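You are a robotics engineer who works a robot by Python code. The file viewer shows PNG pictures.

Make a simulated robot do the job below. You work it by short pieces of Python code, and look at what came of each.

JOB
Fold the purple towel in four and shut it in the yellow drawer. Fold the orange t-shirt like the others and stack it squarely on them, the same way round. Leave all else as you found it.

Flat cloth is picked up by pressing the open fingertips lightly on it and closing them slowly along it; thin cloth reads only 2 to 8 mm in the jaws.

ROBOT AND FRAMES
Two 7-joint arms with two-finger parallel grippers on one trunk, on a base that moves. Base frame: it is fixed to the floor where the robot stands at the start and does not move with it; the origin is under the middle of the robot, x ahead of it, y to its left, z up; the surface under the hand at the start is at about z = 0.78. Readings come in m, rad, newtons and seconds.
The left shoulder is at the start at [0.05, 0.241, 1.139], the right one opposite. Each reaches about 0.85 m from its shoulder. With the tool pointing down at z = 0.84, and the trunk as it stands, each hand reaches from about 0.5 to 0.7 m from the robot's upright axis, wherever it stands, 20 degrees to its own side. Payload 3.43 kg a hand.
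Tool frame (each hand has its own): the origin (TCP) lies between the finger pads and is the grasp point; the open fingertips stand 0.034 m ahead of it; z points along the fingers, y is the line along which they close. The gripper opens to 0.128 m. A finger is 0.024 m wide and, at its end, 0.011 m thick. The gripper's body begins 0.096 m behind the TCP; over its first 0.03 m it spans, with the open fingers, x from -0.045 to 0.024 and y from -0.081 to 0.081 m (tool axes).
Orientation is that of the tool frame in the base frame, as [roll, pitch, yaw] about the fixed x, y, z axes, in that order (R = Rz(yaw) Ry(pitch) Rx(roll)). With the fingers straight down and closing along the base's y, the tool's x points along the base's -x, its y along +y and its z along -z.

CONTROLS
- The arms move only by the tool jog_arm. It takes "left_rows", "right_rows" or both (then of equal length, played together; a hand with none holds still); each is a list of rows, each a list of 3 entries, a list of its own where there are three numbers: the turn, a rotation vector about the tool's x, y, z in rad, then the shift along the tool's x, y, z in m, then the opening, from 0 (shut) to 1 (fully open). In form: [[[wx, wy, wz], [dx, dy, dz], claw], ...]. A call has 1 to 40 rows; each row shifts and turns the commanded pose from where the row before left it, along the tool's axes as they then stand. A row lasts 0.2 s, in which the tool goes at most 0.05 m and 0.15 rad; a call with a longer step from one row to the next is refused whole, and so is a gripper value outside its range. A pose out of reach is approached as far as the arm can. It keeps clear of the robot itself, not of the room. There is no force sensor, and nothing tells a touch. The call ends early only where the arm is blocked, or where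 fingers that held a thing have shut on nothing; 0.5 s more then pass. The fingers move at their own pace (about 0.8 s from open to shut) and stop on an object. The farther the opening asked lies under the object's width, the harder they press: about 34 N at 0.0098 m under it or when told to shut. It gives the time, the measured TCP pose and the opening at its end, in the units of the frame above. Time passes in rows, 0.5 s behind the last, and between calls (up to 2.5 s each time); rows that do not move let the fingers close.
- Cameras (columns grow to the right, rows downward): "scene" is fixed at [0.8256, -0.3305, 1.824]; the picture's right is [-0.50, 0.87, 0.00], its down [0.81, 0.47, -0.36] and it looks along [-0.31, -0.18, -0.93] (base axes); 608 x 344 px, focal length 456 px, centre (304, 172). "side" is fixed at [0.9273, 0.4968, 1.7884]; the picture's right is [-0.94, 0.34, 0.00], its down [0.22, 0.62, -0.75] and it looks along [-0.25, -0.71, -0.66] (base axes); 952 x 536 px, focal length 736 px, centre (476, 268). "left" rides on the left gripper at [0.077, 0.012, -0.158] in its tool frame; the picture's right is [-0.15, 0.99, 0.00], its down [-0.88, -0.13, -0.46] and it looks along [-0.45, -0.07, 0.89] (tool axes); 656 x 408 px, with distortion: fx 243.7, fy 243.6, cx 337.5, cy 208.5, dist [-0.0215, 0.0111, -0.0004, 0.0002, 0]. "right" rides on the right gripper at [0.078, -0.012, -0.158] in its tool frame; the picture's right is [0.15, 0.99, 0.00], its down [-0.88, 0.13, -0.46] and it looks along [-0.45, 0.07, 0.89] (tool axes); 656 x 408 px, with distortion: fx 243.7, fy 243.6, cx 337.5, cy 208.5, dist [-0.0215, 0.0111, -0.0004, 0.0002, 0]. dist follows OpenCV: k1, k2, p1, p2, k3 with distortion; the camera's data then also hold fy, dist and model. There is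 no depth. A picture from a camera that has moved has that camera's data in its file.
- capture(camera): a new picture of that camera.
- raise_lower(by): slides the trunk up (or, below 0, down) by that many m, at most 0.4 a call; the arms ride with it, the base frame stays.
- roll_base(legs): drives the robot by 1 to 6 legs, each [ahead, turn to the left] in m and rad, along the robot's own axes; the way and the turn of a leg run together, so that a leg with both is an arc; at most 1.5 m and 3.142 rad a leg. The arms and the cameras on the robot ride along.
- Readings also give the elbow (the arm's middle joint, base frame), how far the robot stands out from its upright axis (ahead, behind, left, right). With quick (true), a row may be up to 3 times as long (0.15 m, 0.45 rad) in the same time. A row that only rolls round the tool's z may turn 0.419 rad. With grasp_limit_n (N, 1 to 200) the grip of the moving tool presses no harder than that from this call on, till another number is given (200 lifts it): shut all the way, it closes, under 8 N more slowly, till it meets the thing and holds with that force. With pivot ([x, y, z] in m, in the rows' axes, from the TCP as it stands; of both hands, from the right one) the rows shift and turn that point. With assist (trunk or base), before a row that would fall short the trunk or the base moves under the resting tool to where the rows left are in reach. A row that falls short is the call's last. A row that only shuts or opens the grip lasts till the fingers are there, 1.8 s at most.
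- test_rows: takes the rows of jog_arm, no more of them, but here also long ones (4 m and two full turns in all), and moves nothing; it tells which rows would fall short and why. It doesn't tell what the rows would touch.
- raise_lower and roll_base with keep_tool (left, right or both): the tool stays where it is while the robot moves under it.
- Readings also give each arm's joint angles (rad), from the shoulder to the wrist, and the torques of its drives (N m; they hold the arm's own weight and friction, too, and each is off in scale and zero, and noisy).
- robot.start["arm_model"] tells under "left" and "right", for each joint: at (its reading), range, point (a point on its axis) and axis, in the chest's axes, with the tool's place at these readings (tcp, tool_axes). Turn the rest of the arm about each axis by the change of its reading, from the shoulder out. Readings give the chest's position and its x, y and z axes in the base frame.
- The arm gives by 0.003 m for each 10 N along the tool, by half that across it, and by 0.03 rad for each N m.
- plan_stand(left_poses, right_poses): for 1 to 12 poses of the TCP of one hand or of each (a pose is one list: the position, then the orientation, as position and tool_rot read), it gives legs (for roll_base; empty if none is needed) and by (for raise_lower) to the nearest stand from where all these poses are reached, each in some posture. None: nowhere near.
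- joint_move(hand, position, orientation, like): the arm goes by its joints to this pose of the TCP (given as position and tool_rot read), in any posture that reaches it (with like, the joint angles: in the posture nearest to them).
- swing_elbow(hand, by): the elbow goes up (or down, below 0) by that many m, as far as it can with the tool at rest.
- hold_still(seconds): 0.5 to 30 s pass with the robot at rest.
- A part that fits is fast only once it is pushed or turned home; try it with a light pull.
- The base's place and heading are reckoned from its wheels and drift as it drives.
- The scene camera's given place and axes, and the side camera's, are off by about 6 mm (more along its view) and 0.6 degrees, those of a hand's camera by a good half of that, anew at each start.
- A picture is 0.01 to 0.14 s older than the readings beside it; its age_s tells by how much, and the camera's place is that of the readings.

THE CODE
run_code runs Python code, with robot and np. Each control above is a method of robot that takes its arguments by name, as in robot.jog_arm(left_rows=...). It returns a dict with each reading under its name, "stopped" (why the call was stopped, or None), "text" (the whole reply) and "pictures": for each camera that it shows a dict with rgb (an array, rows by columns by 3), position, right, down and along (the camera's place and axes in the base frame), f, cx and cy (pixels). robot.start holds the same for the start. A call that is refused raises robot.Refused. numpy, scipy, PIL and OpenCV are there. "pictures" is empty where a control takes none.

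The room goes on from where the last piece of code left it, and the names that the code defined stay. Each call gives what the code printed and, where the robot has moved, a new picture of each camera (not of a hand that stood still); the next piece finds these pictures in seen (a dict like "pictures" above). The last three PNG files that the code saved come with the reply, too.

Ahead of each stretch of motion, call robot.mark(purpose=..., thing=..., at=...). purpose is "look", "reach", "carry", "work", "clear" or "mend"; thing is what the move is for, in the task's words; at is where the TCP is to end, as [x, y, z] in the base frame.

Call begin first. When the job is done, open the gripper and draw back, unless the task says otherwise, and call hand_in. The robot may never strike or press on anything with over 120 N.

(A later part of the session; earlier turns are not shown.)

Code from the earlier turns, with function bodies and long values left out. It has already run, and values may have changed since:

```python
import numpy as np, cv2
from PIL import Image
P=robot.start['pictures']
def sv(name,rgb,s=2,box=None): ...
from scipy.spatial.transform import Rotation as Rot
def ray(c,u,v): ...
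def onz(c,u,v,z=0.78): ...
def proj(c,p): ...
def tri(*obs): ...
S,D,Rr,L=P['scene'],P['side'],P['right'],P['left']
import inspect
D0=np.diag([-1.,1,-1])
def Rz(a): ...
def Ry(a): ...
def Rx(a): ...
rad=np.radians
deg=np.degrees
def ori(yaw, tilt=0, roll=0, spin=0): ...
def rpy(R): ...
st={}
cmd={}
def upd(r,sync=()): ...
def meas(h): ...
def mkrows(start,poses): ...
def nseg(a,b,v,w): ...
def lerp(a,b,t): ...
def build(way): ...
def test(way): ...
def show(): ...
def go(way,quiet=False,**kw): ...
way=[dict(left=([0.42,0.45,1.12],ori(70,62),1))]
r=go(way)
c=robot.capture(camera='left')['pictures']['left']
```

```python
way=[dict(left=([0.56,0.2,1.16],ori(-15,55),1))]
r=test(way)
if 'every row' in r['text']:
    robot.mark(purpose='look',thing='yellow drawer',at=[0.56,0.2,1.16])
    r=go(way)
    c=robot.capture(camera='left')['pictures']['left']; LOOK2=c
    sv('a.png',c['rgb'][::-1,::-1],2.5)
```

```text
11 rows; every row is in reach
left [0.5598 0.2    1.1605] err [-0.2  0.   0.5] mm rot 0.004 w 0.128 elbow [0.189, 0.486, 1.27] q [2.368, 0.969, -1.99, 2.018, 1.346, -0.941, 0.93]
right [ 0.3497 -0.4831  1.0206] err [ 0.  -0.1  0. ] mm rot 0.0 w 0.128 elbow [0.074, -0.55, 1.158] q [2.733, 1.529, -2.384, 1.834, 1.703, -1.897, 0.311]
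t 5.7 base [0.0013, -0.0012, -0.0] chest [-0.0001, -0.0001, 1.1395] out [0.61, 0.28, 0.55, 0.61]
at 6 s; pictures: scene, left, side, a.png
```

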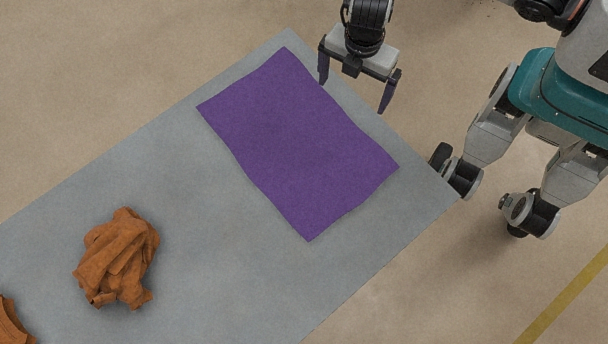

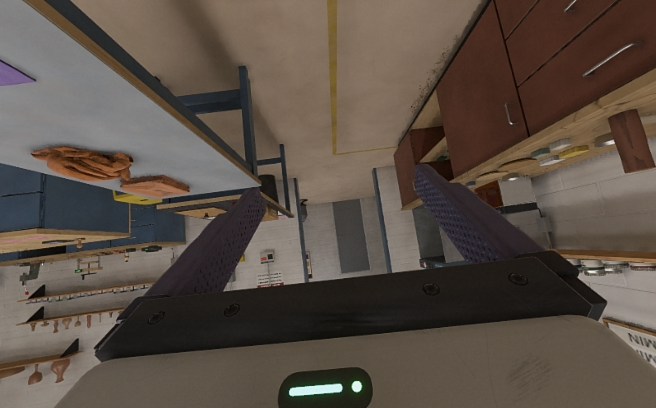

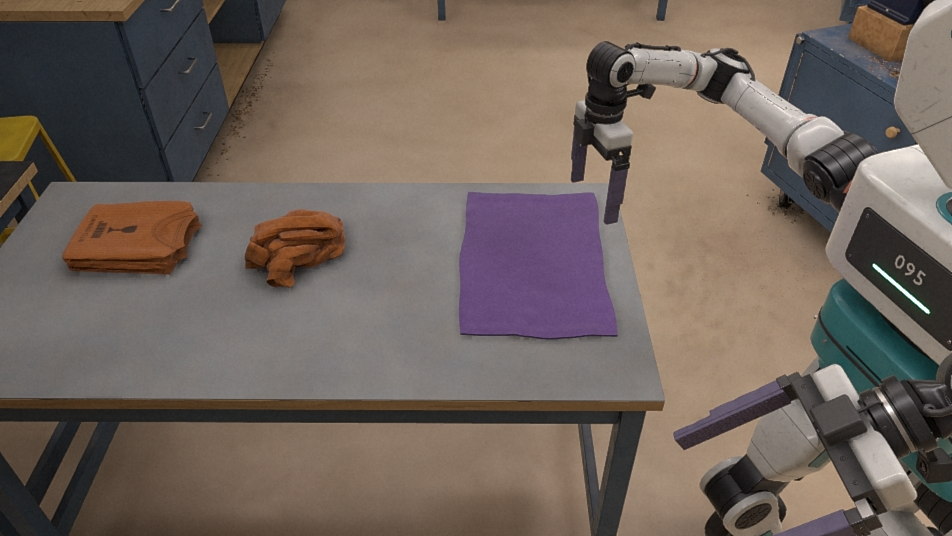

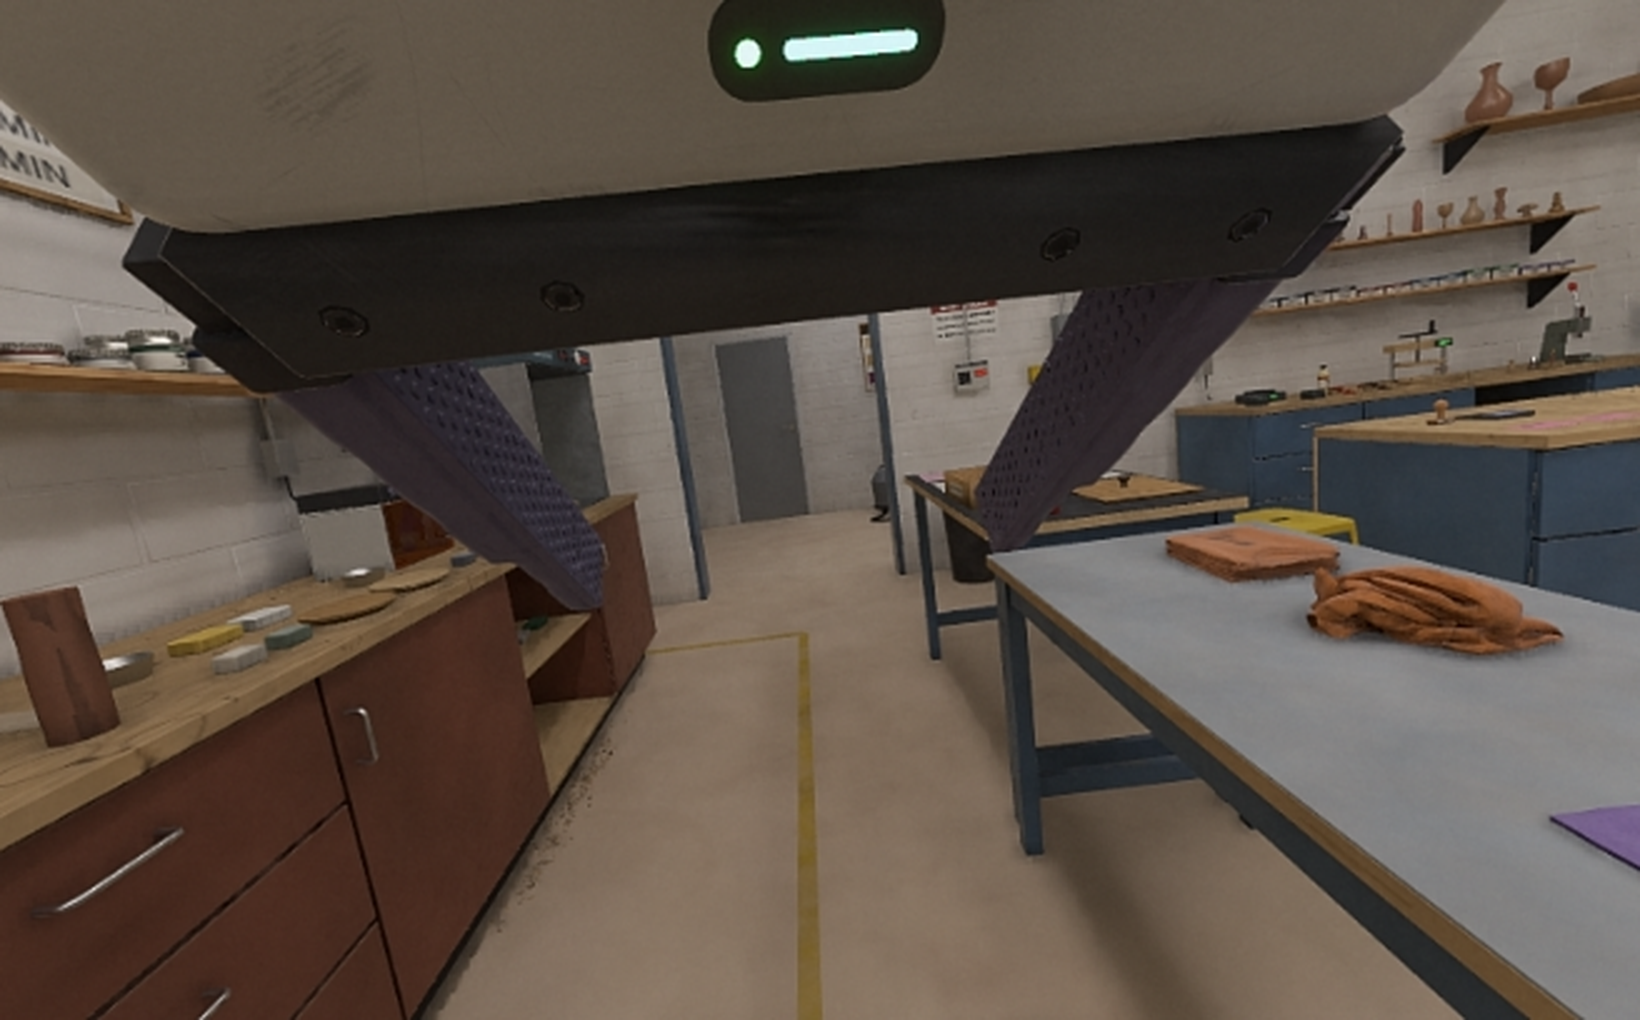

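```python
S2,D2=seen['scene'],seen['side']
print('right knee',tri((S2,462,180),(D2,738,495)))
print('left knee',onz(S2,527,212,0.38))
print('hip corner',tri((S2,510,85),(D2,815,335)))
print('table leg foot',onz(L,294,95,0.0),onz(L,152,62,0.0), onz(L,152,62,0.2))
print('far leg foot',onz(LOOK2,656-1032/2.5,408-853/2.5,0), onz(LOOK2,656-1250/2.5,408-828/2.5,0))
print('far corner',onz(LOOK2,656-988/2.5,408-557/2.5,0.775))
print('towel c',tri((LOOK2,656-1551/2.5,408-816/2.5),(S,308,242),(D,460,333.5)))
print('cart',onz(D,783,207,0))
print('blue cab',onz(D,228,112,0),onz(D,197,180,0))
sv('a.png',LOOK2['rgb'][::-1,::-1],6,(380,120,656,280))
```

```text
right knee (array([ 0.1036, -0.1338,  0.38  ]), [0.0016279666864800401, 0.0016279666864800698])
left knee [0.0988 0.0952 0.38  ]
hip corner (array([ 0.009 , -0.1863,  0.7947]), [0.005710115935160506, 0.005710115935160521])
table leg foot [ 0.372  -0.1983  0.    ] [ 0.1719 -0.7379  0.    ] [ 0.2058 -0.6086  0.2   ]
far leg foot [ 1.5565 -0.6501  0.    ] [ 1.366  -1.1729  0.    ]
far corner [ 1.6182 -0.6326  0.775 ]
towel c (array([ 0.6273, -0.4338,  0.779 ]), [0.005124603752976244, 0.0055916488249479835, 0.00820885522117831])
cart [-1.0638 -1.3658  0.    ]
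blue cab [ 0.9923 -2.9215  0.    ] [ 1.1734 -2.3676  0.    ]
at 6 s; pictures: a.png
```

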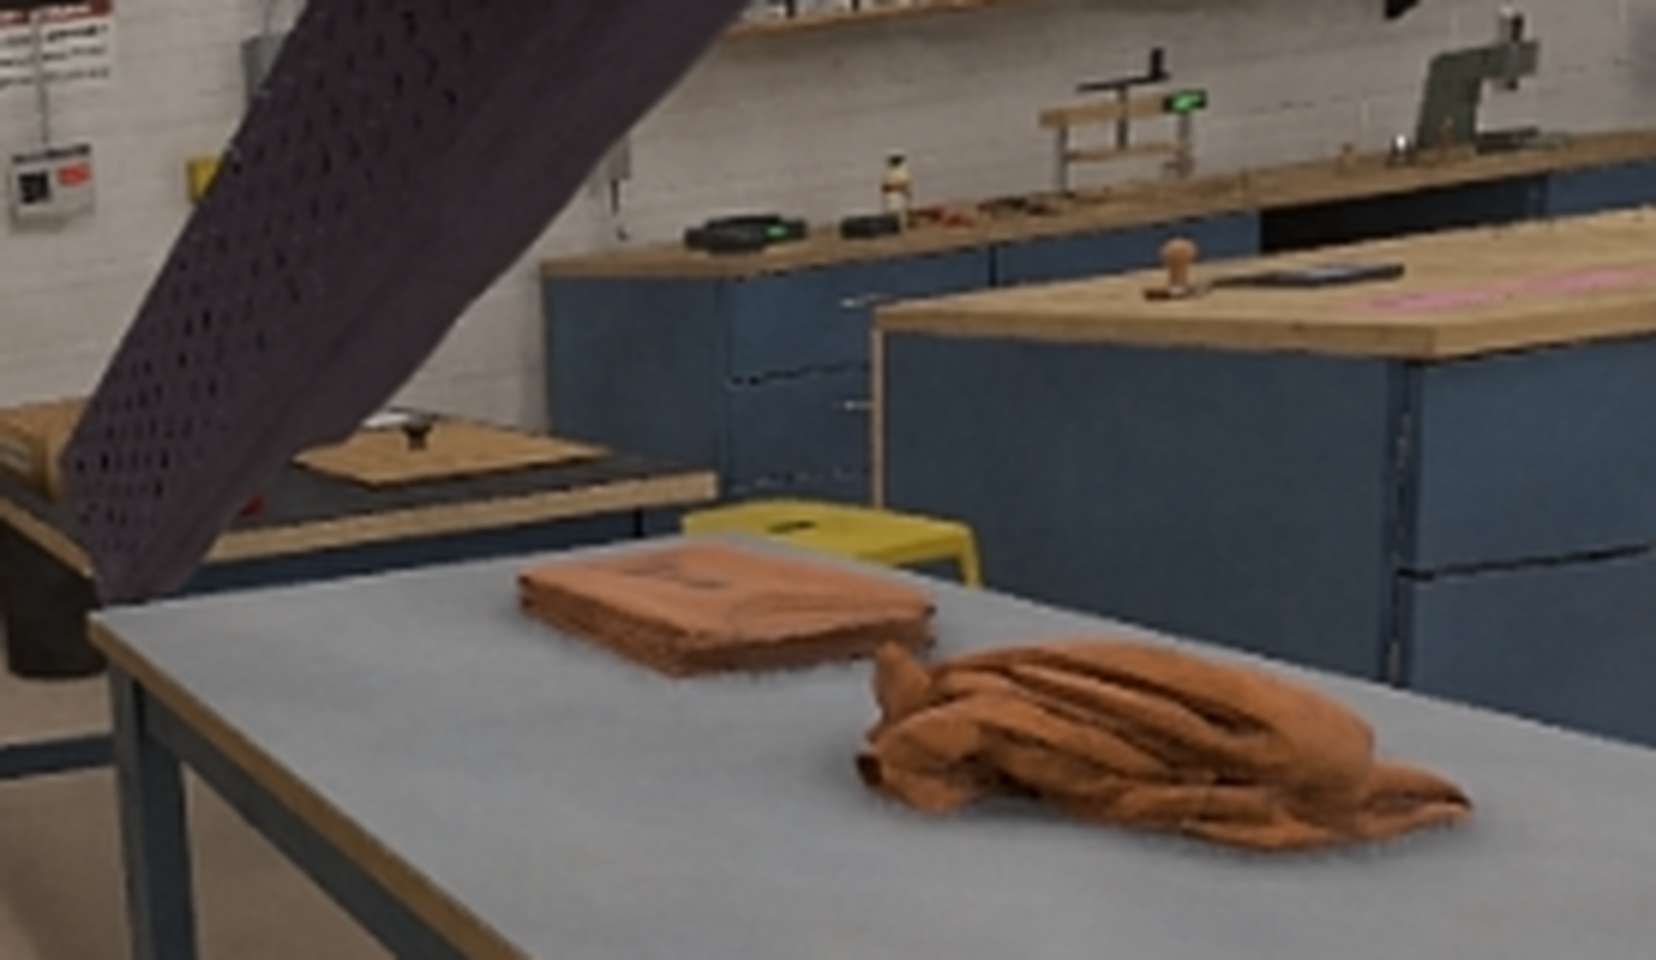

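```python
from scipy.optimize import least_squares
def adj(c,x,R0=None):
    # small correction of a camera: x=(rotvec, shift) in camera axes
    M=np.stack([c['right'],c['down'],c['along']],1); U,_,Vt=np.linalg.svd(M); M=U@Vt
    M2=M@Rot.from_rotvec(x[:3]).as_matrix(); d=dict(c)
    d['right'],d['down'],d['along']=M2.T; d['position']=np.array(c['position'])+M@x[3:6]; return d
def tips(p,R,w): return [np.array(p)+R@np.array([0,s*(w/2+0.005),0.034]) for s in(-1,1)]
s0=robot.start
tR=tips(s0['right_position'],Rot.from_euler('xyz',s0['right_tool_rot']).as_matrix(),0.128)
tL=tips(s0['left_position'],Rot.from_euler('xyz',s0['left_tool_rot']).as_matrix(),0.128)
tL2=tips(*meas('left'),0.128)
# fingertip corners in the hand cameras, for the mount
def unpack(x):
    cams={'S':adj(S,x[0:6]),'D':adj(D,x[6:12]),'R':adj(Rr,x[12:18]),'L':adj(L,x[18:24]),'L2':adj(LOOK2,x[18:24])}
    xa,ya,th,Lu,Lv,z=x[24:30]; eu=np.array([np.cos(th),np.sin(th),0]); ev=np.array([-np.sin(th),np.cos(th),0]); A=np.array([xa,ya,z])
    pts={'A':A,'B':A-Lv*ev,'C':A-Lv*ev+Lu*eu,'E':A+Lu*eu}
    for i,k in enumerate(['nr','fr','fl','nl']): pts[k]=np.array([x[30+2*i],x[31+2*i],z+0.004])
    pts.update(r0=tR[0],r1=tR[1],l0=tL[0],l1=tL[1],m0=tL2[0])
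    return cams,pts
obs=[('S',3,'nr',853,138),('S',3,'fr',587,321),('S',3,'fl',925,728),('S',3,'nl',1199,500),('S',3,'B',866,82),('S',3,'A',1384,592),
('S',3,'r0',966,251),('S',3,'r1',1141,338),('S',3,'l0',1501,688),('S',3,'l1',1702,791),
('D',2,'fr',935,383),('D',2,'nr',1188,385),('D',2,'nl',1235,670),('D',2,'fl',921,665),('D',2,'A',1327,802),('D',2,'C',104,364),
('D',2,'r0',1154,360),('D',2,'r1',1222,444),('D',2,'l0',1305,772),('D',2,'l1',1411,921),('D',1,'m0',679,440),
('R',2,'fr',219,352),('R',2,'nl',863,313),('R',2,'A',1046,331),
('L',2.5,'nl',260,290),('L',2.5,'fl',342,700),('L',2.5,'A',551,226),
('L2',2.5,'E',1640-988,1020-557),('L2',2.5,'fl',1640-1551,1020-816)]
eobs=[('S',3,'BC',0,668),('S',3,'AE',897,1031),('D',2,'CE',0,495),('D',2,'AE',0,795),('D',2,'BC',1100,367),('D',2,'AB',1246,450),
('R',2,'BC',185,0),('R',2,'BC',155,530),('R',2,'AB',540,0),('R',2,'AE',840,565),('L',2.5,'AB',0,97),('L',2.5,'AE',553,530),('L2',2.5,'AE',1640-1580,0)]
def res(x):
    cams,pts=unpack(x); r=[]
    for c,s,k,u,v in obs: r+=list((proj(cams[c],pts[k])[0]-np.array([u,v])/s)/(1.0 if k[-1] in '01' else 0.6))
    for c,s,k,u,v in eobs:
        o,d=ray(cams[c],u/s,v/s); n=np.cross(pts[k[0]]-o,pts[k[1]]-o); r.append(n@d/np.linalg.norm(n)*cams[c]['f']/(0.6 if c!='L2' else 4))
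    for i,(a,t) in enumerate([(0.008,0.006),(0.008,0.006),(0.005,0.003),(0.005,0.003)]):
        r+=list(x[6*i:6*i+3]/a)+list(x[6*i+3:6*i+6]/np.array([t,t,t*1.7]))
    return np.array(r)
x0=np.r_[np.zeros(24),0.35,-0.16,rad(-19.6),1.33,0.67,0.78,0.173,-0.77,0.4645,-0.862,0.623,-0.439,0.3525,-0.328]
sol=least_squares(res,x0,loss='soft_l1'); X=sol.x
print(X[:24].reshape(4,6)); print(X[24:30],deg(X[26])); print(np.round(res(X),1))
print('sd',np.sqrt(np.diag(np.linalg.inv(sol.jac.T@sol.jac)))[24:30])
cams,pts=unpack(X); print(pts)
```

```text
[[-0.0027  0.0045 -0.0002  0.0011  0.0022 -0.0122]
 [ 0.006   0.001  -0.0003 -0.0004  0.0015  0.007 ]
 [ 0.0005  0.0036  0.002   0.0005  0.0007 -0.0003]
 [-0.0016  0.0053  0.0028 -0.0036 -0.001  -0.0003]]
[ 0.3465 -0.1603 -0.3475  1.3481  0.6576  0.7824] -19.912371980094694
[-0.1 -0.1 -0.3  0.  -0.7 -0.1 -0.1  2.4  0.1 -0.6 -0.1  0.6  1.  -0.6
  0.1 -1.1  0.5 -0.1 -0.2 -0.3 -0.   0.7  0.   0.2 -0.3  0.3 -0.2  0.7
  3.2 -1.2 -0.1 -0.7 -1.1  0.5 -1.6 -0.2  0.1 -0.7 -0.6 -0.4  0.3  1.3
 -0.1 -0.2  0.2 -0.2  1.1  0.2 -0.5 -0.2 -0.1 -0.9  0.1  0.2  0.9  0.9
  0.1 -0.2  1.4 -0.3  0.5 -0.3 -0.3 -0.5  0.2 -0.3  1.9 -2.2  0.7 -0.
 -0.2 -0.3  0.6 -0.   0.2  0.4 -1.2  0.7  0.1 -0.  -0.1  0.3  0.7  0.1
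  0.7  0.4  0.2  0.2 -0.1 -0.3  1.1  0.6 -1.2 -0.3 -0.1]
sd [0.0016 0.0012 0.0028 0.0058 0.003  0.002 ]
{'A': array([ 0.3465, -0.1603,  0.7824]), 'B': array([ 0.1226, -0.7786,  0.7824]), 'C': array([ 1.39  , -1.2377,  0.7824]), 'E': array([ 1.614 , -0.6194,  0.7824]), 'nr': array([ 0.1862, -0.7552,  0.7864]), 'fr': array([ 0.4653, -0.8573,  0.7864]), 'fl': array([ 0.6285, -0.4272,  0.7864]), 'nl': array([ 0.3536, -0.3232,  0.7864]), 'r0': array([ 0.3497, -0.5521,  0.9867]), 'r1': array([ 0.3496, -0.4141,  0.9865]), 'l0': array([ 0.4401, -0.0897,  0.9379]), 'l1': array([0.4393, 0.0483, 0.9375]), 'm0': array([0.5688, 0.1262, 1.1407])}
at 6 s; pictures: none, as the robot has not moved
```

```python
ZT=0.781
TH=X[26]; A0=np.array([X[24],X[25],0]); RT=Rz(TH)   # true frame: p = A0 + RT @ t
def cam_to(c,R,t):
    d=dict(c); d['position']=R@np.array(c['position'])+t
    for k in('right','down','along'): d[k]=R@np.array(c[k])
    return d
CS=cam_to(cams['S'],RT.T,-RT.T@A0); CD=cam_to(cams['D'],RT.T,-RT.T@A0)
MNT={'right':X[12:18].copy(),'left':X[18:24].copy()}
REG=[RT.copy(),A0.copy()]   # odometry frame: o = REG[0] @ t + REG[1]
def t2o(p): return REG[0]@np.array(p,float)+REG[1]
def o2t(p): return REG[0].T@(np.array(p,float)-REG[1])
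def camT(name,c):
    if name=='scene': d=dict(CS); d['rgb']=c['rgb']; return d
    if name=='side': d=dict(CD); d['rgb']=c['rgb']; return d
    return cam_to(adj(c,MNT[name]),REG[0].T,-REG[0].T@REG[1])
def cap(name,n=1):
    cs=[robot.capture(camera=name)['pictures'][name] for i in range(n)]
    c=dict(cs[0]); c['rgb']=np.mean([k['rgb'] for k in cs],0).round().astype(np.uint8); return camT(name,c)
def top(c,name=None,u=(-0.05,1.4),v=(-0.72,0.06),z=ZT,s=1200,grid=0.05,gain=1.0):
    us=np.arange(u[0],u[1],1/s); vs=np.arange(v[1],v[0],-1/s); U,V=np.meshgrid(us,vs)
    Pn=np.stack([U.ravel(),V.ravel(),np.full(U.size,z)],1); uv=proj(c,Pn).astype(np.float32)-0.5
    uv[((Pn-c['position'])@c['along'])<0.02]=-10
    im=cv2.remap(c['rgb'],uv[:,0].reshape(U.shape),uv[:,1].reshape(U.shape),cv2.INTER_CUBIC)
    im=np.clip(im*gain,0,255).astype(np.uint8)
    if grid:
        ov=im.copy()
        for a in np.arange(np.ceil(u[0]/grid),u[1]/grid)*grid:
            x=int(round((a-u[0])*s)); cv2.line(ov,(x,0),(x,im.shape[0]),(255,255,255),1)
        for a in np.arange(np.ceil(v[0]/grid),v[1]/grid)*grid:
            y=int(round((v[1]-a)*s)); cv2.line(ov,(0,y),(im.shape[1],y),(255,255,255),1)
        im=cv2.addWeighted(im,0.8,ov,0.2,0)
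        for a in np.arange(np.ceil(u[0]/grid),u[1]/grid)*grid: cv2.putText(im,'%.2f'%a,(int(round((a-u[0])*s))-16,14),0,0.45,(255,255,0),1,cv2.LINE_AA)
        for a in np.arange(np.ceil(v[0]/grid),v[1]/grid)*grid: cv2.putText(im,'%.2f'%a,(0,int(round((v[1]-a)*s))+4),0,0.45,(255,255,0),1,cv2.LINE_AA)
    if name: Image.fromarray(im).save(name)
    return im
print({k:o2t(v) for k,v in pts.items()}, o2t([0,0,0]))
AM=robot.start['arm_model']
def fk(h,q):
    m=AM[h]; R=np.eye(3); t=np.zeros(3); P_=[];Ax=[]
    for i in range(7):
        a=np.array(m['axis'][i]); a/=np.linalg.norm(a); p=np.array(m['point'][i]); P_.append(R@p+t); Ax.append(R@a)
        Ri=Rot.from_rotvec(a*(q[i]-m['at'][i])).as_matrix(); t=t+R@(p-Ri@p); R=R@Ri
    return R@np.array(m['tcp'])+t, R@np.array(m['tool_axes']).T, np.array(P_), np.array(Ax)
def ik(h,p,R,q0,it=80):
    q=np.array(q0,float); lo,hi=np.array(AM[h]['range']).T; lo=lo+0.02; hi=hi-0.02
    for k in range(it):
        a,B,P_,Ax=fk(h,q); e=np.r_[p-a,0.3*Rot.from_matrix(R@B.T).as_rotvec()]
        if np.linalg.norm(e)<5e-4: break
        J=np.r_[np.cross(Ax,a-P_).T,0.3*Ax.T]
        for _ in range(3):
            dq=J.T@np.linalg.solve(J@J.T+4e-4*np.eye(6),e); bad=((q>=hi-1e-6)&(dq>0))|((q<=lo+1e-6)&(dq<0))
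            if not bad.any(): break
            J[:,bad]=0
        q=np.clip(q+dq*min(1,0.3/max(1e-9,np.abs(dq).max())),lo,hi)
    return q,np.linalg.norm(e)
print(fk('left',st['left_joint angles'])[0]+st['chest position'],st['left_position'])
q0=st['left_joint angles']
for ch,tilt in[(1.139,0),(1.139,30),(1.139,55),(1.23,0),(1.05,0)]:
    print('chest',ch,'tilt',tilt)
    for y in(0.5,0.25,0.0,-0.15):
        print(y,''.join('%s'%('#' if ik('left',np.array([x,y,0.815-ch]),ori(0,tilt),q0)[1]<2e-3 else '.') for x in np.arange(0.25,0.9,0.05)))
top(camT('side',seen['side']),'a.png'); top(camT('scene',seen['scene']),'b.png');
```

```text
{'A': array([0.    , 0.    , 0.7824]), 'B': array([-0.    , -0.6576,  0.7824]), 'C': array([ 1.3481, -0.6576,  0.7824]), 'E': array([1.3481, 0.    , 0.7824]), 'nr': array([ 0.0519, -0.6139,  0.7864]), 'fr': array([ 0.3491, -0.6149,  0.7864]), 'fl': array([ 0.356 , -0.1549,  0.7864]), 'nl': array([ 0.0621, -0.1508,  0.7864]), 'r0': array([ 0.1364, -0.3673,  0.9867]), 'r1': array([ 0.0893, -0.2375,  0.9865]), 'l0': array([0.0639, 0.0982, 0.9379]), 'l1': array([0.0162, 0.2277, 0.9375]), 'm0': array([0.1114, 0.3451, 1.1407])} [-0.3804  0.0327  0.    ]
[0.5596 0.2003 1.1603] [0.5598, 0.2, 1.1605]
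chest 1.139 tilt 0
0.5 #######......
0.25 .########....
0.0 ########.....
-0.15 #####........
chest 1.139 tilt 30
0.5 ##########...
0.25 ...########..
0.0 ##########...
-0.15 #######......
chest 1.139 tilt 55
0.5 ###########..
0.25 ...#########.
0.0 .##########..
-0.15 ..######.....
chest 1.23 tilt 0
0.5 #######......
0.25 ########.....
0.0 #######......
-0.15 #####........
chest 1.05 tilt 0
0.5 ########.....
0.25 .########....
0.0 ########.....
-0.15 #####........
at 6 s; pictures: a.png, b.png
```

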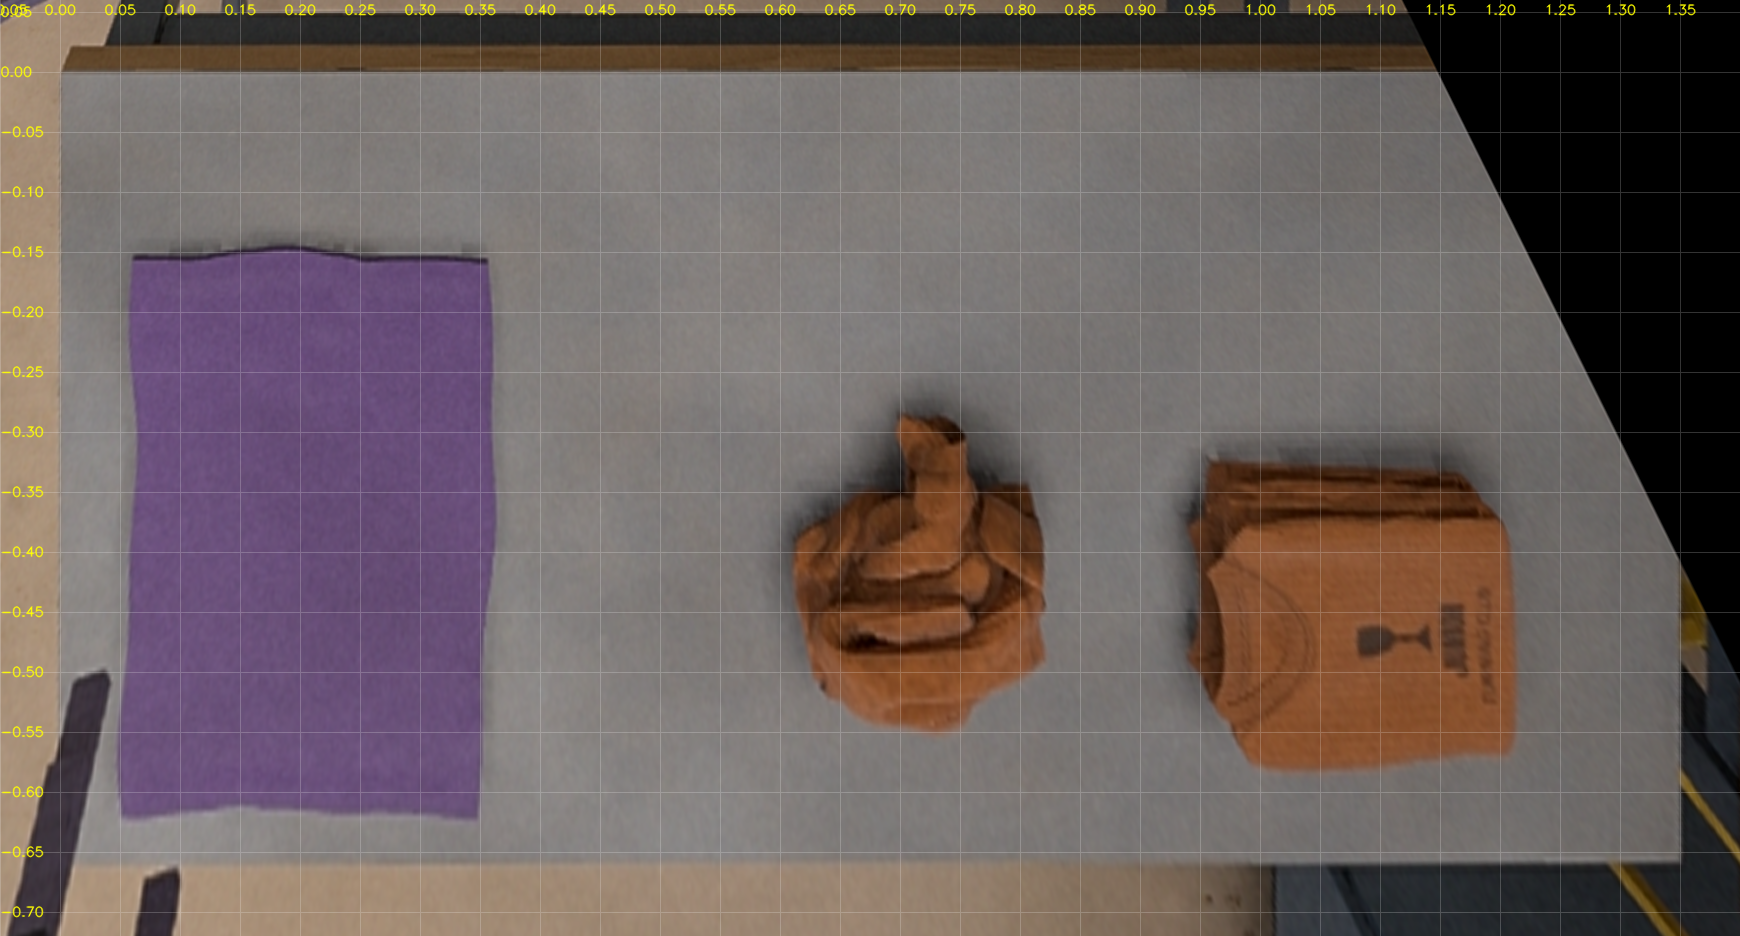

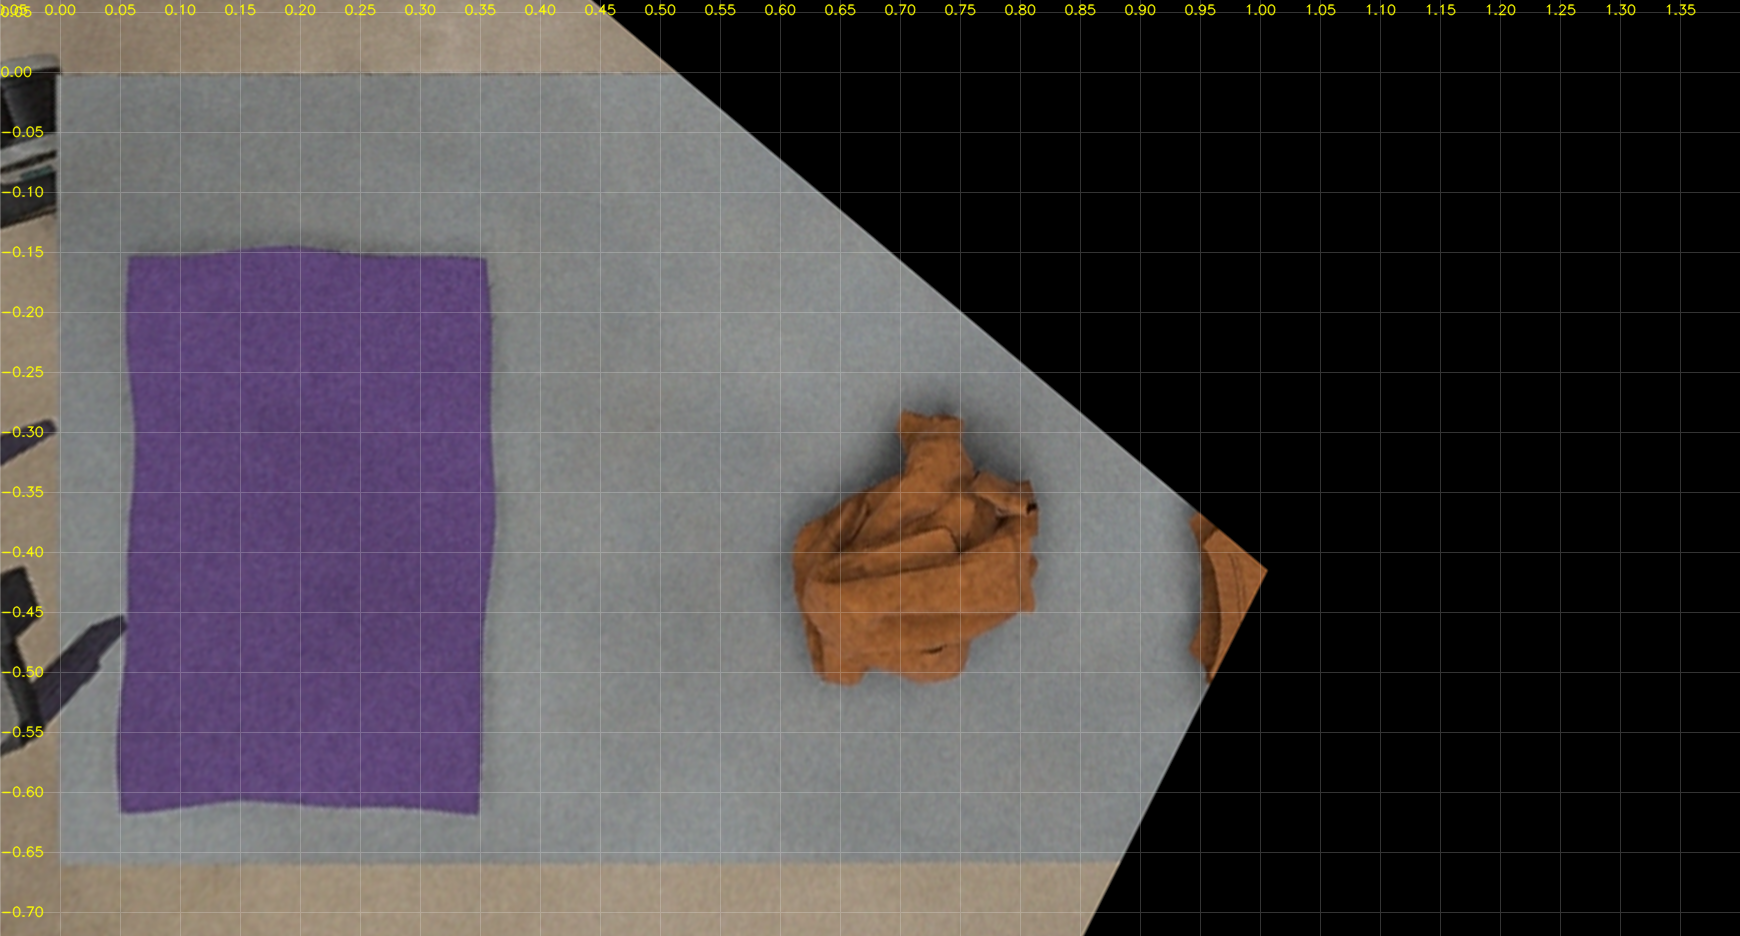

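```python
def baseT():
    x,y,h=st['robot x, y, heading']; p=o2t([x,y,0]); a=h-np.arctan2(REG[0][1,0],REG[0][0,0])
    return p[0],p[1],(a+np.pi)%(2*np.pi)-np.pi
def drive(legs,**kw):
    r=robot.roll_base(legs=[[float(a),float(b)] for a,b in legs],**kw); upd(r,('left','right'))
    if r['stopped']: print('STOPPED',r['stopped'],r['text'])
    b=baseT(); print('base in T',np.round(b[:2],4),round(deg(b[2]),2),'t',st['time']); return r
def mark(purpose,thing,atT): robot.mark(purpose=purpose,thing=thing,at=[float(a) for a in t2o(atT)])
mark('reach','purple towel',[0.33,-0.18,1.0])
r=drive([[0,rad(-110)],[0.34,0]])
LOOK3=cap('left'); sv('a.png',LOOK3['rgb'][::-1,::-1],2.5)
```

```text
base in T [-0.3601 -0.3101] -86.6 t 12.6
at 13 s; pictures: scene, right, left, side, a.png
```

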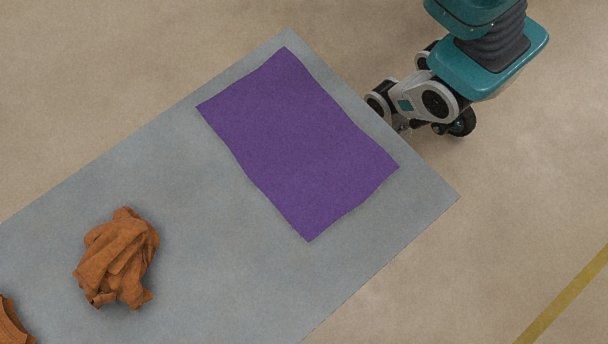

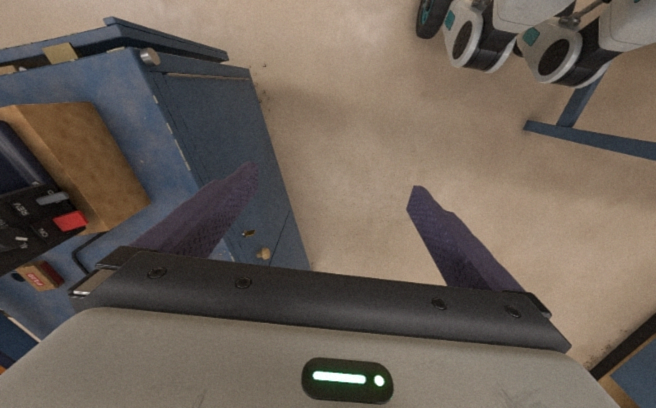

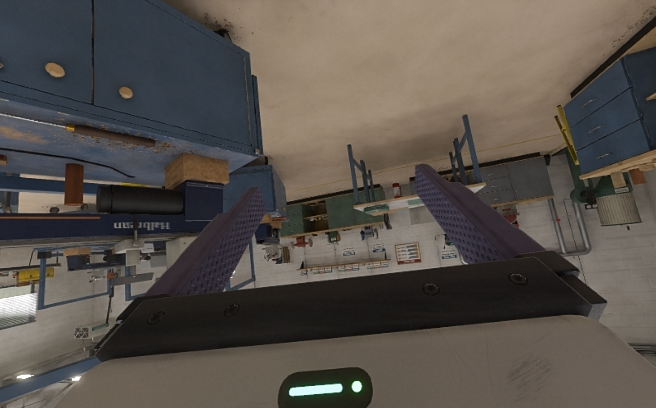

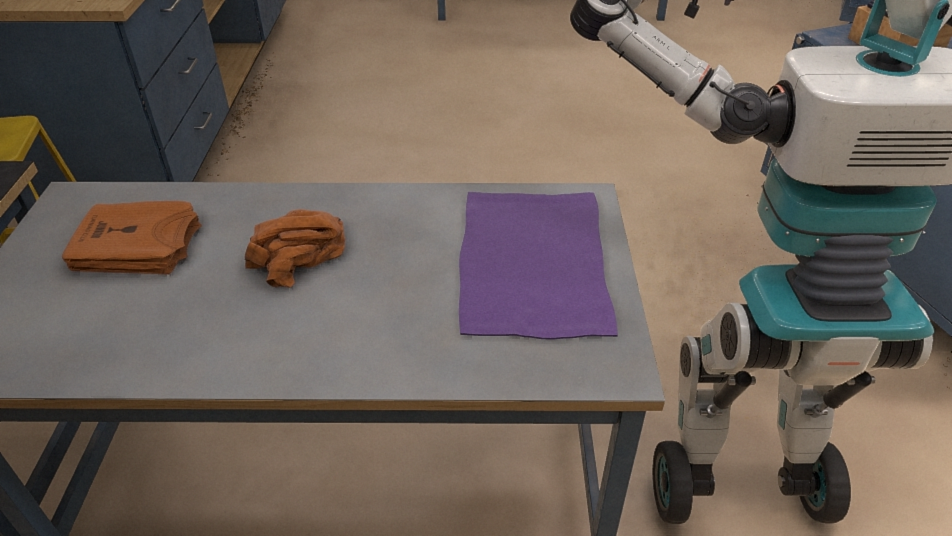

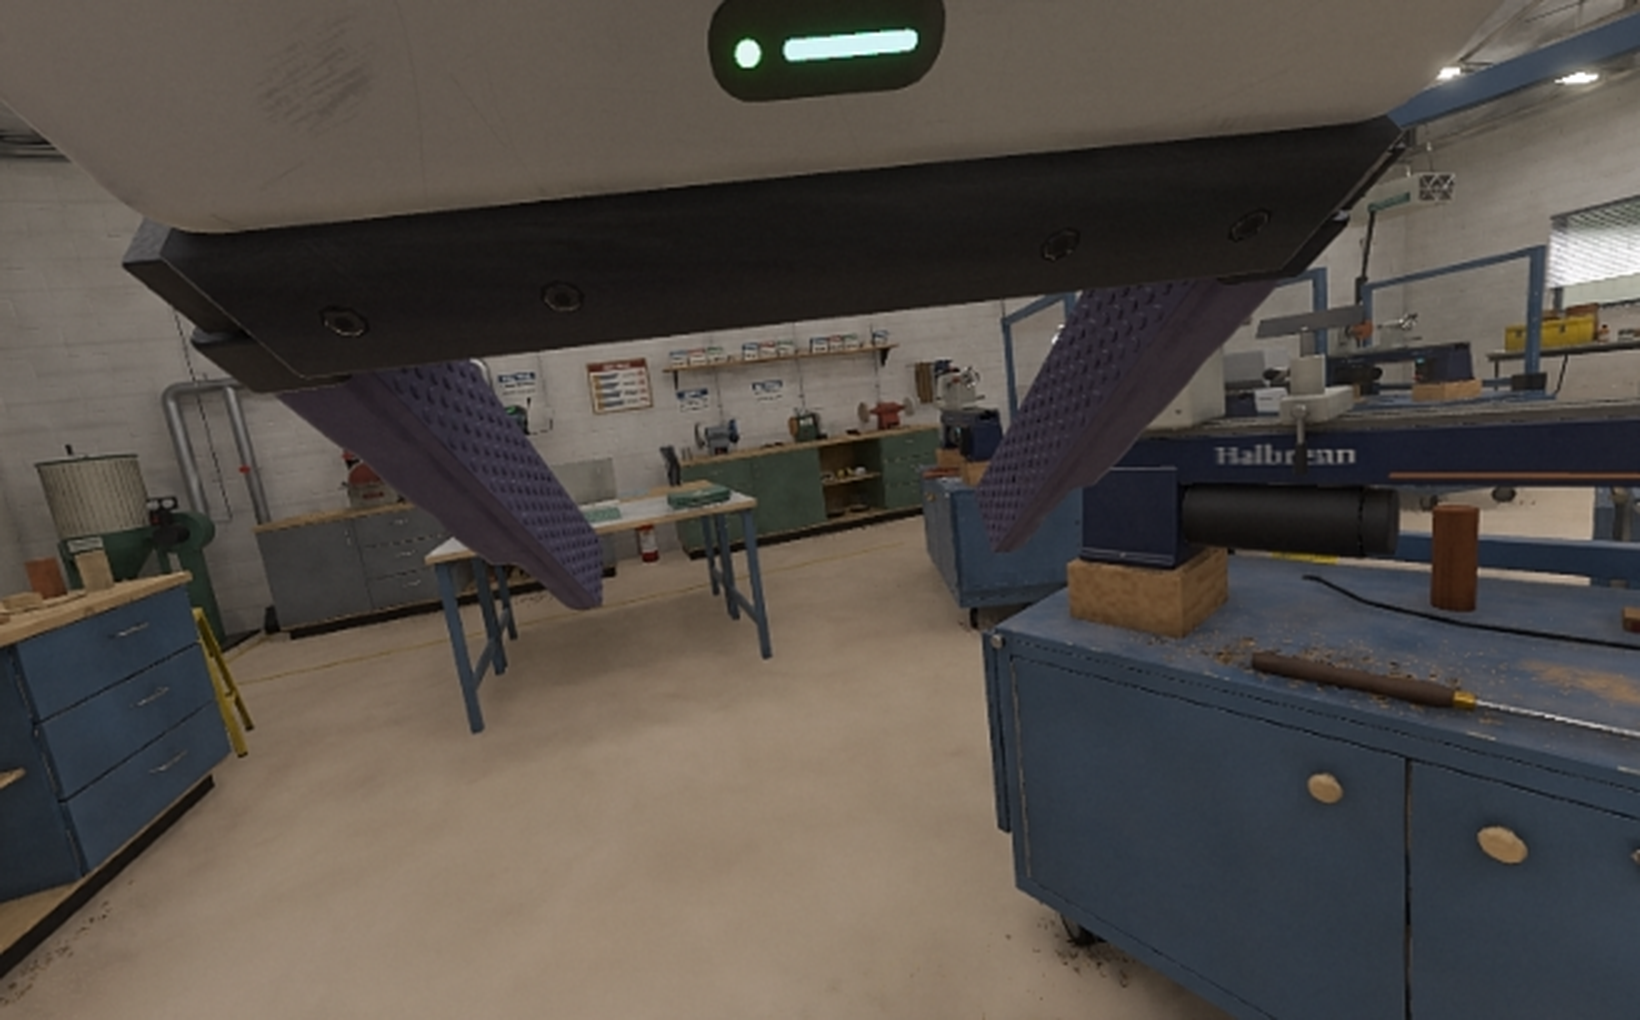

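```python
R3=cap('right')
print('cart top corner',tri((R3,150,57),(LOOK3,656-997/2.5,408-640/2.5)))
print('cart top corner2',tri((CD,800,38),(LOOK3,656-997/2.5,408-640/2.5)))
print('knob',tri((R3,264,254),(LOOK3,656-1325/2.5,408-788/2.5)),tri((R3,264,254),(LOOK3,656-1503/2.5,408-845/2.5)))
print('R3',R3['position'],'L3',LOOK3['position'])
print('cart base',onz(R3,249,68,0.1),onz(R3,310,268,0.1),onz(CD,762,170,0.1),onz(CD,945,335,0.1))
print('far table feet',onz(LOOK3,656-478/2.5,408-731/2.5,0),onz(LOOK3,656-768/2.5,408-658/2.5,0))
sv('a.png',LOOK3['rgb'][::-1,::-1],8,(150,160,330,300))
sv('b.png',R3['rgb'],2.5)
```

```text
cart top corner (array([-0.3852, -0.6775,  1.3148]), [0.31337670148332036, 0.31337670148332053])
cart top corner2 (array([-1.0074, -2.1341,  0.4932]), [0.013222206987645691, 0.013222206987645745])
knob (array([-0.9789, -1.2271,  0.5198]), [0.05425098832596227, 0.054250988325962334]) (array([-0.9561, -1.0807,  0.6093]), [0.001569951136615375, 0.0015699511366150303])
R3 [-0.8371 -0.6097  1.1808] L3 [-0.0849 -0.6858  1.1857]
cart base [-1.1823 -0.6194  0.1   ] [-0.7993 -1.5506  0.1   ] [-0.8481 -1.7624  0.1   ] [-1.1547 -0.8204  0.1   ]
far table feet [ 0.7159 -3.4729  0.    ] [-0.6031 -3.5361  0.    ]
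at 13 s; pictures: a.png, b.png
```

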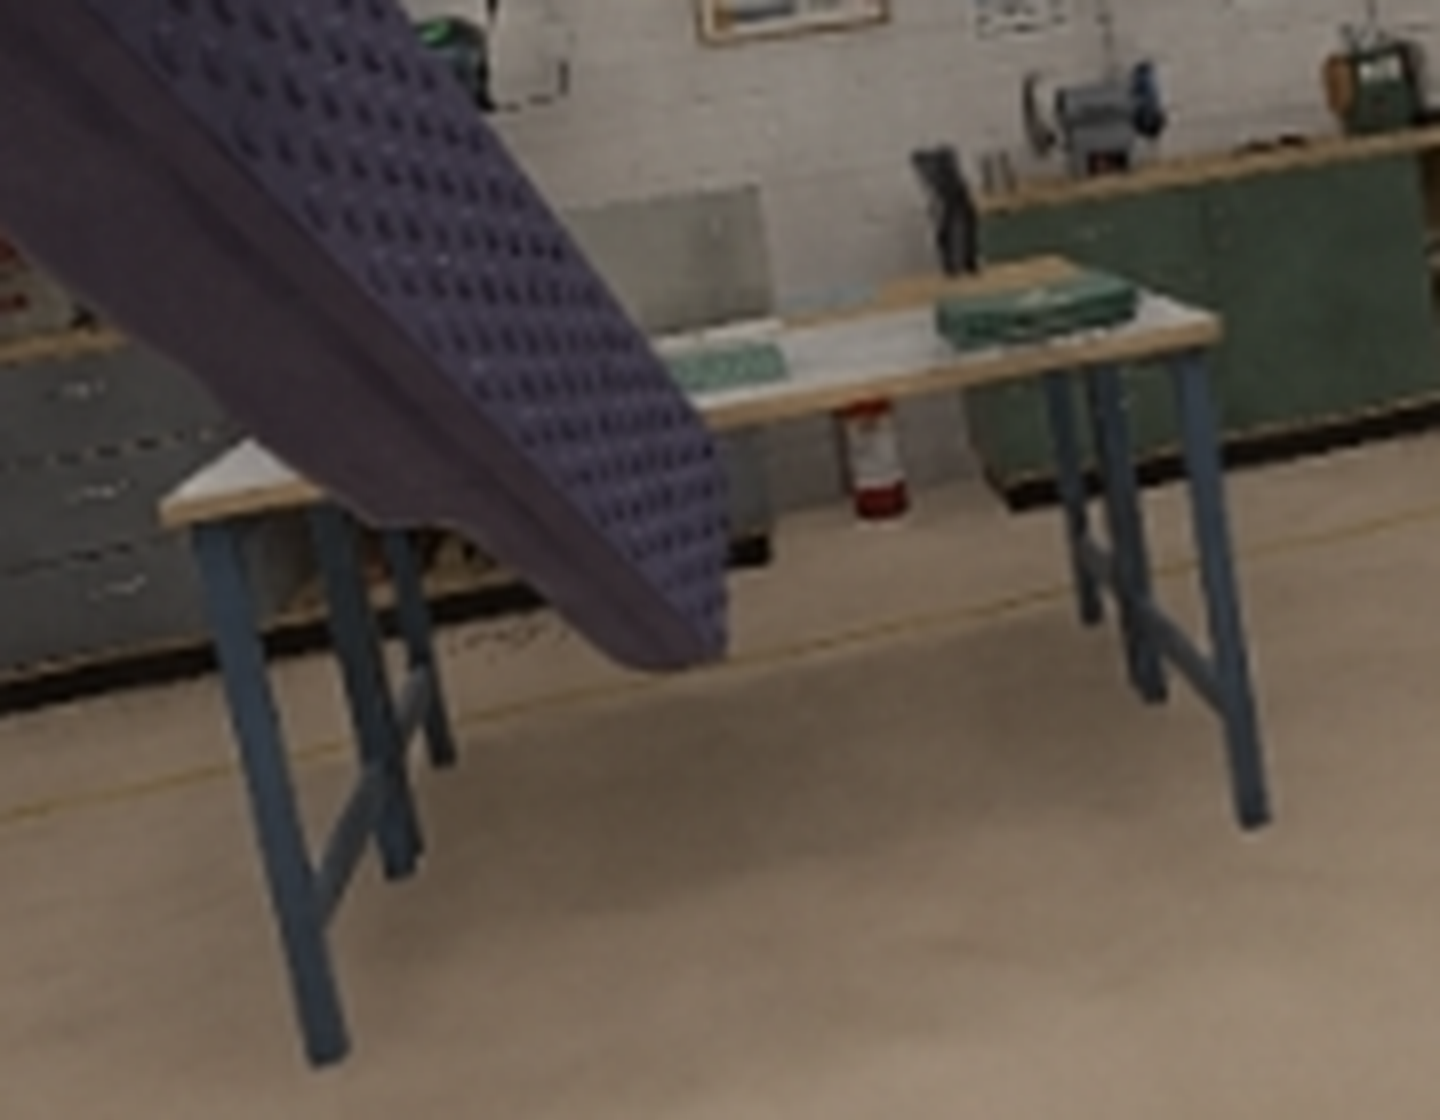

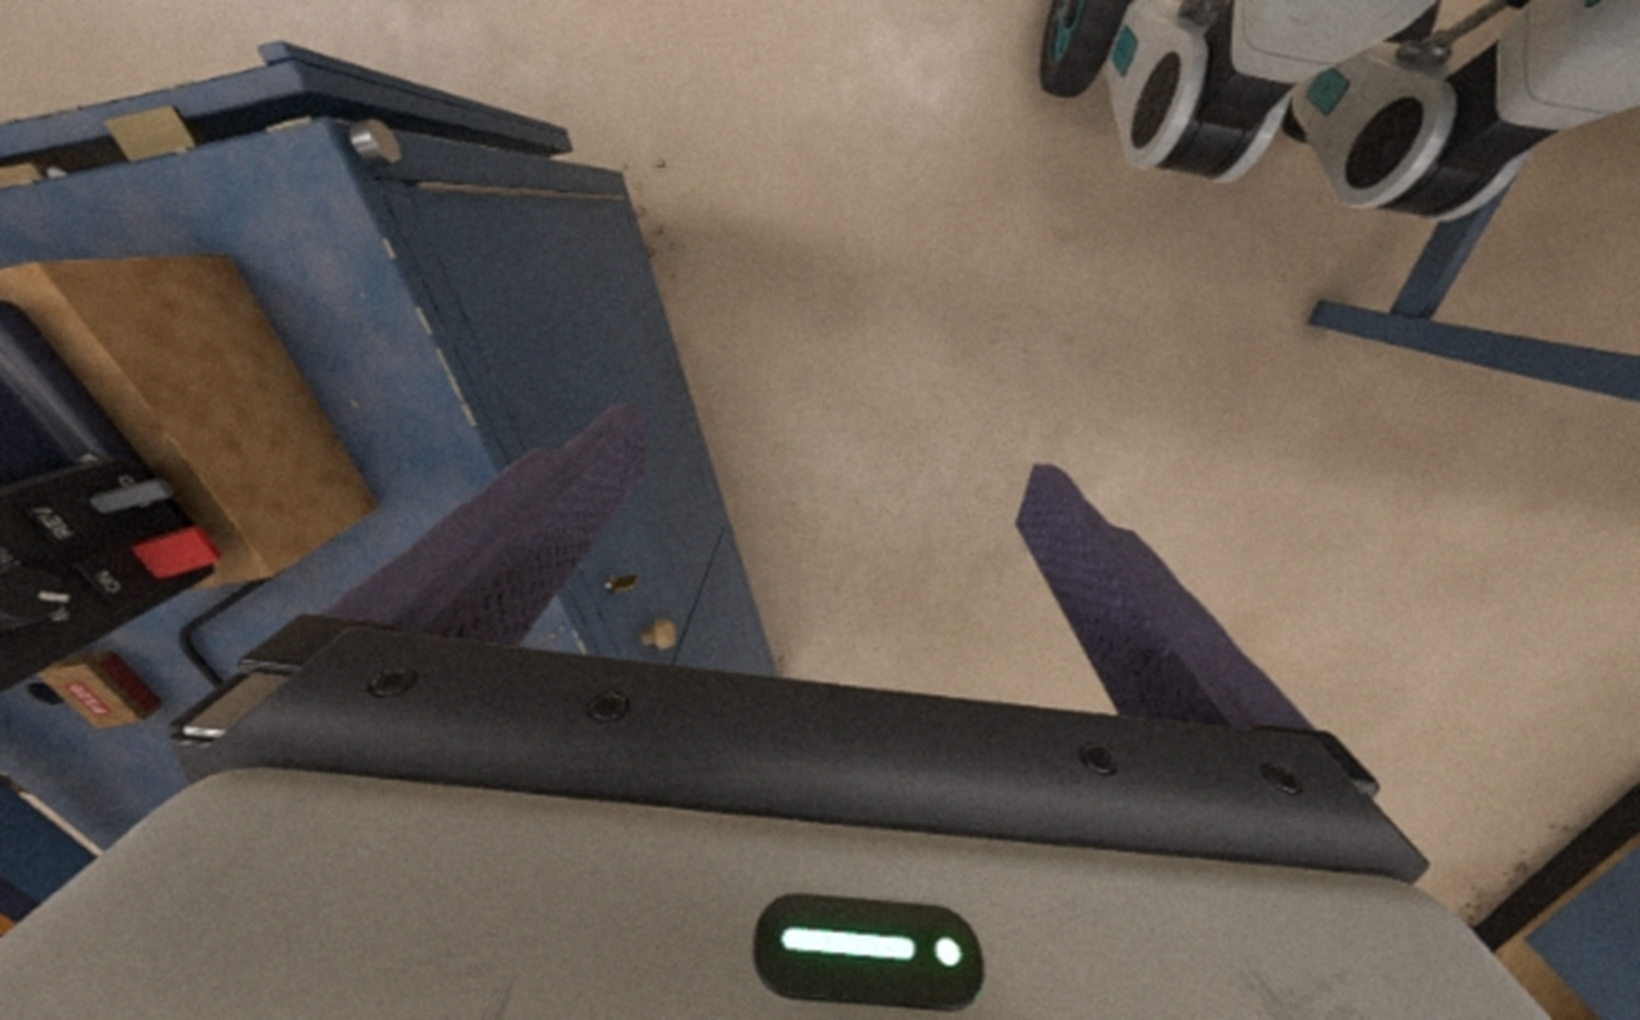

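```python
mark('reach','purple towel',[0.28,-0.19,1.16])
r=drive([[0.08*rad(87.5),rad(87.5)]])
R4=cap('right'); sv('a.png',R4['rgb'],2.5)
```

```text
base in T [-0.2772 -0.3873] -0.83 t 16.7
at 17 s; pictures: scene, right, left, side, a.png
```

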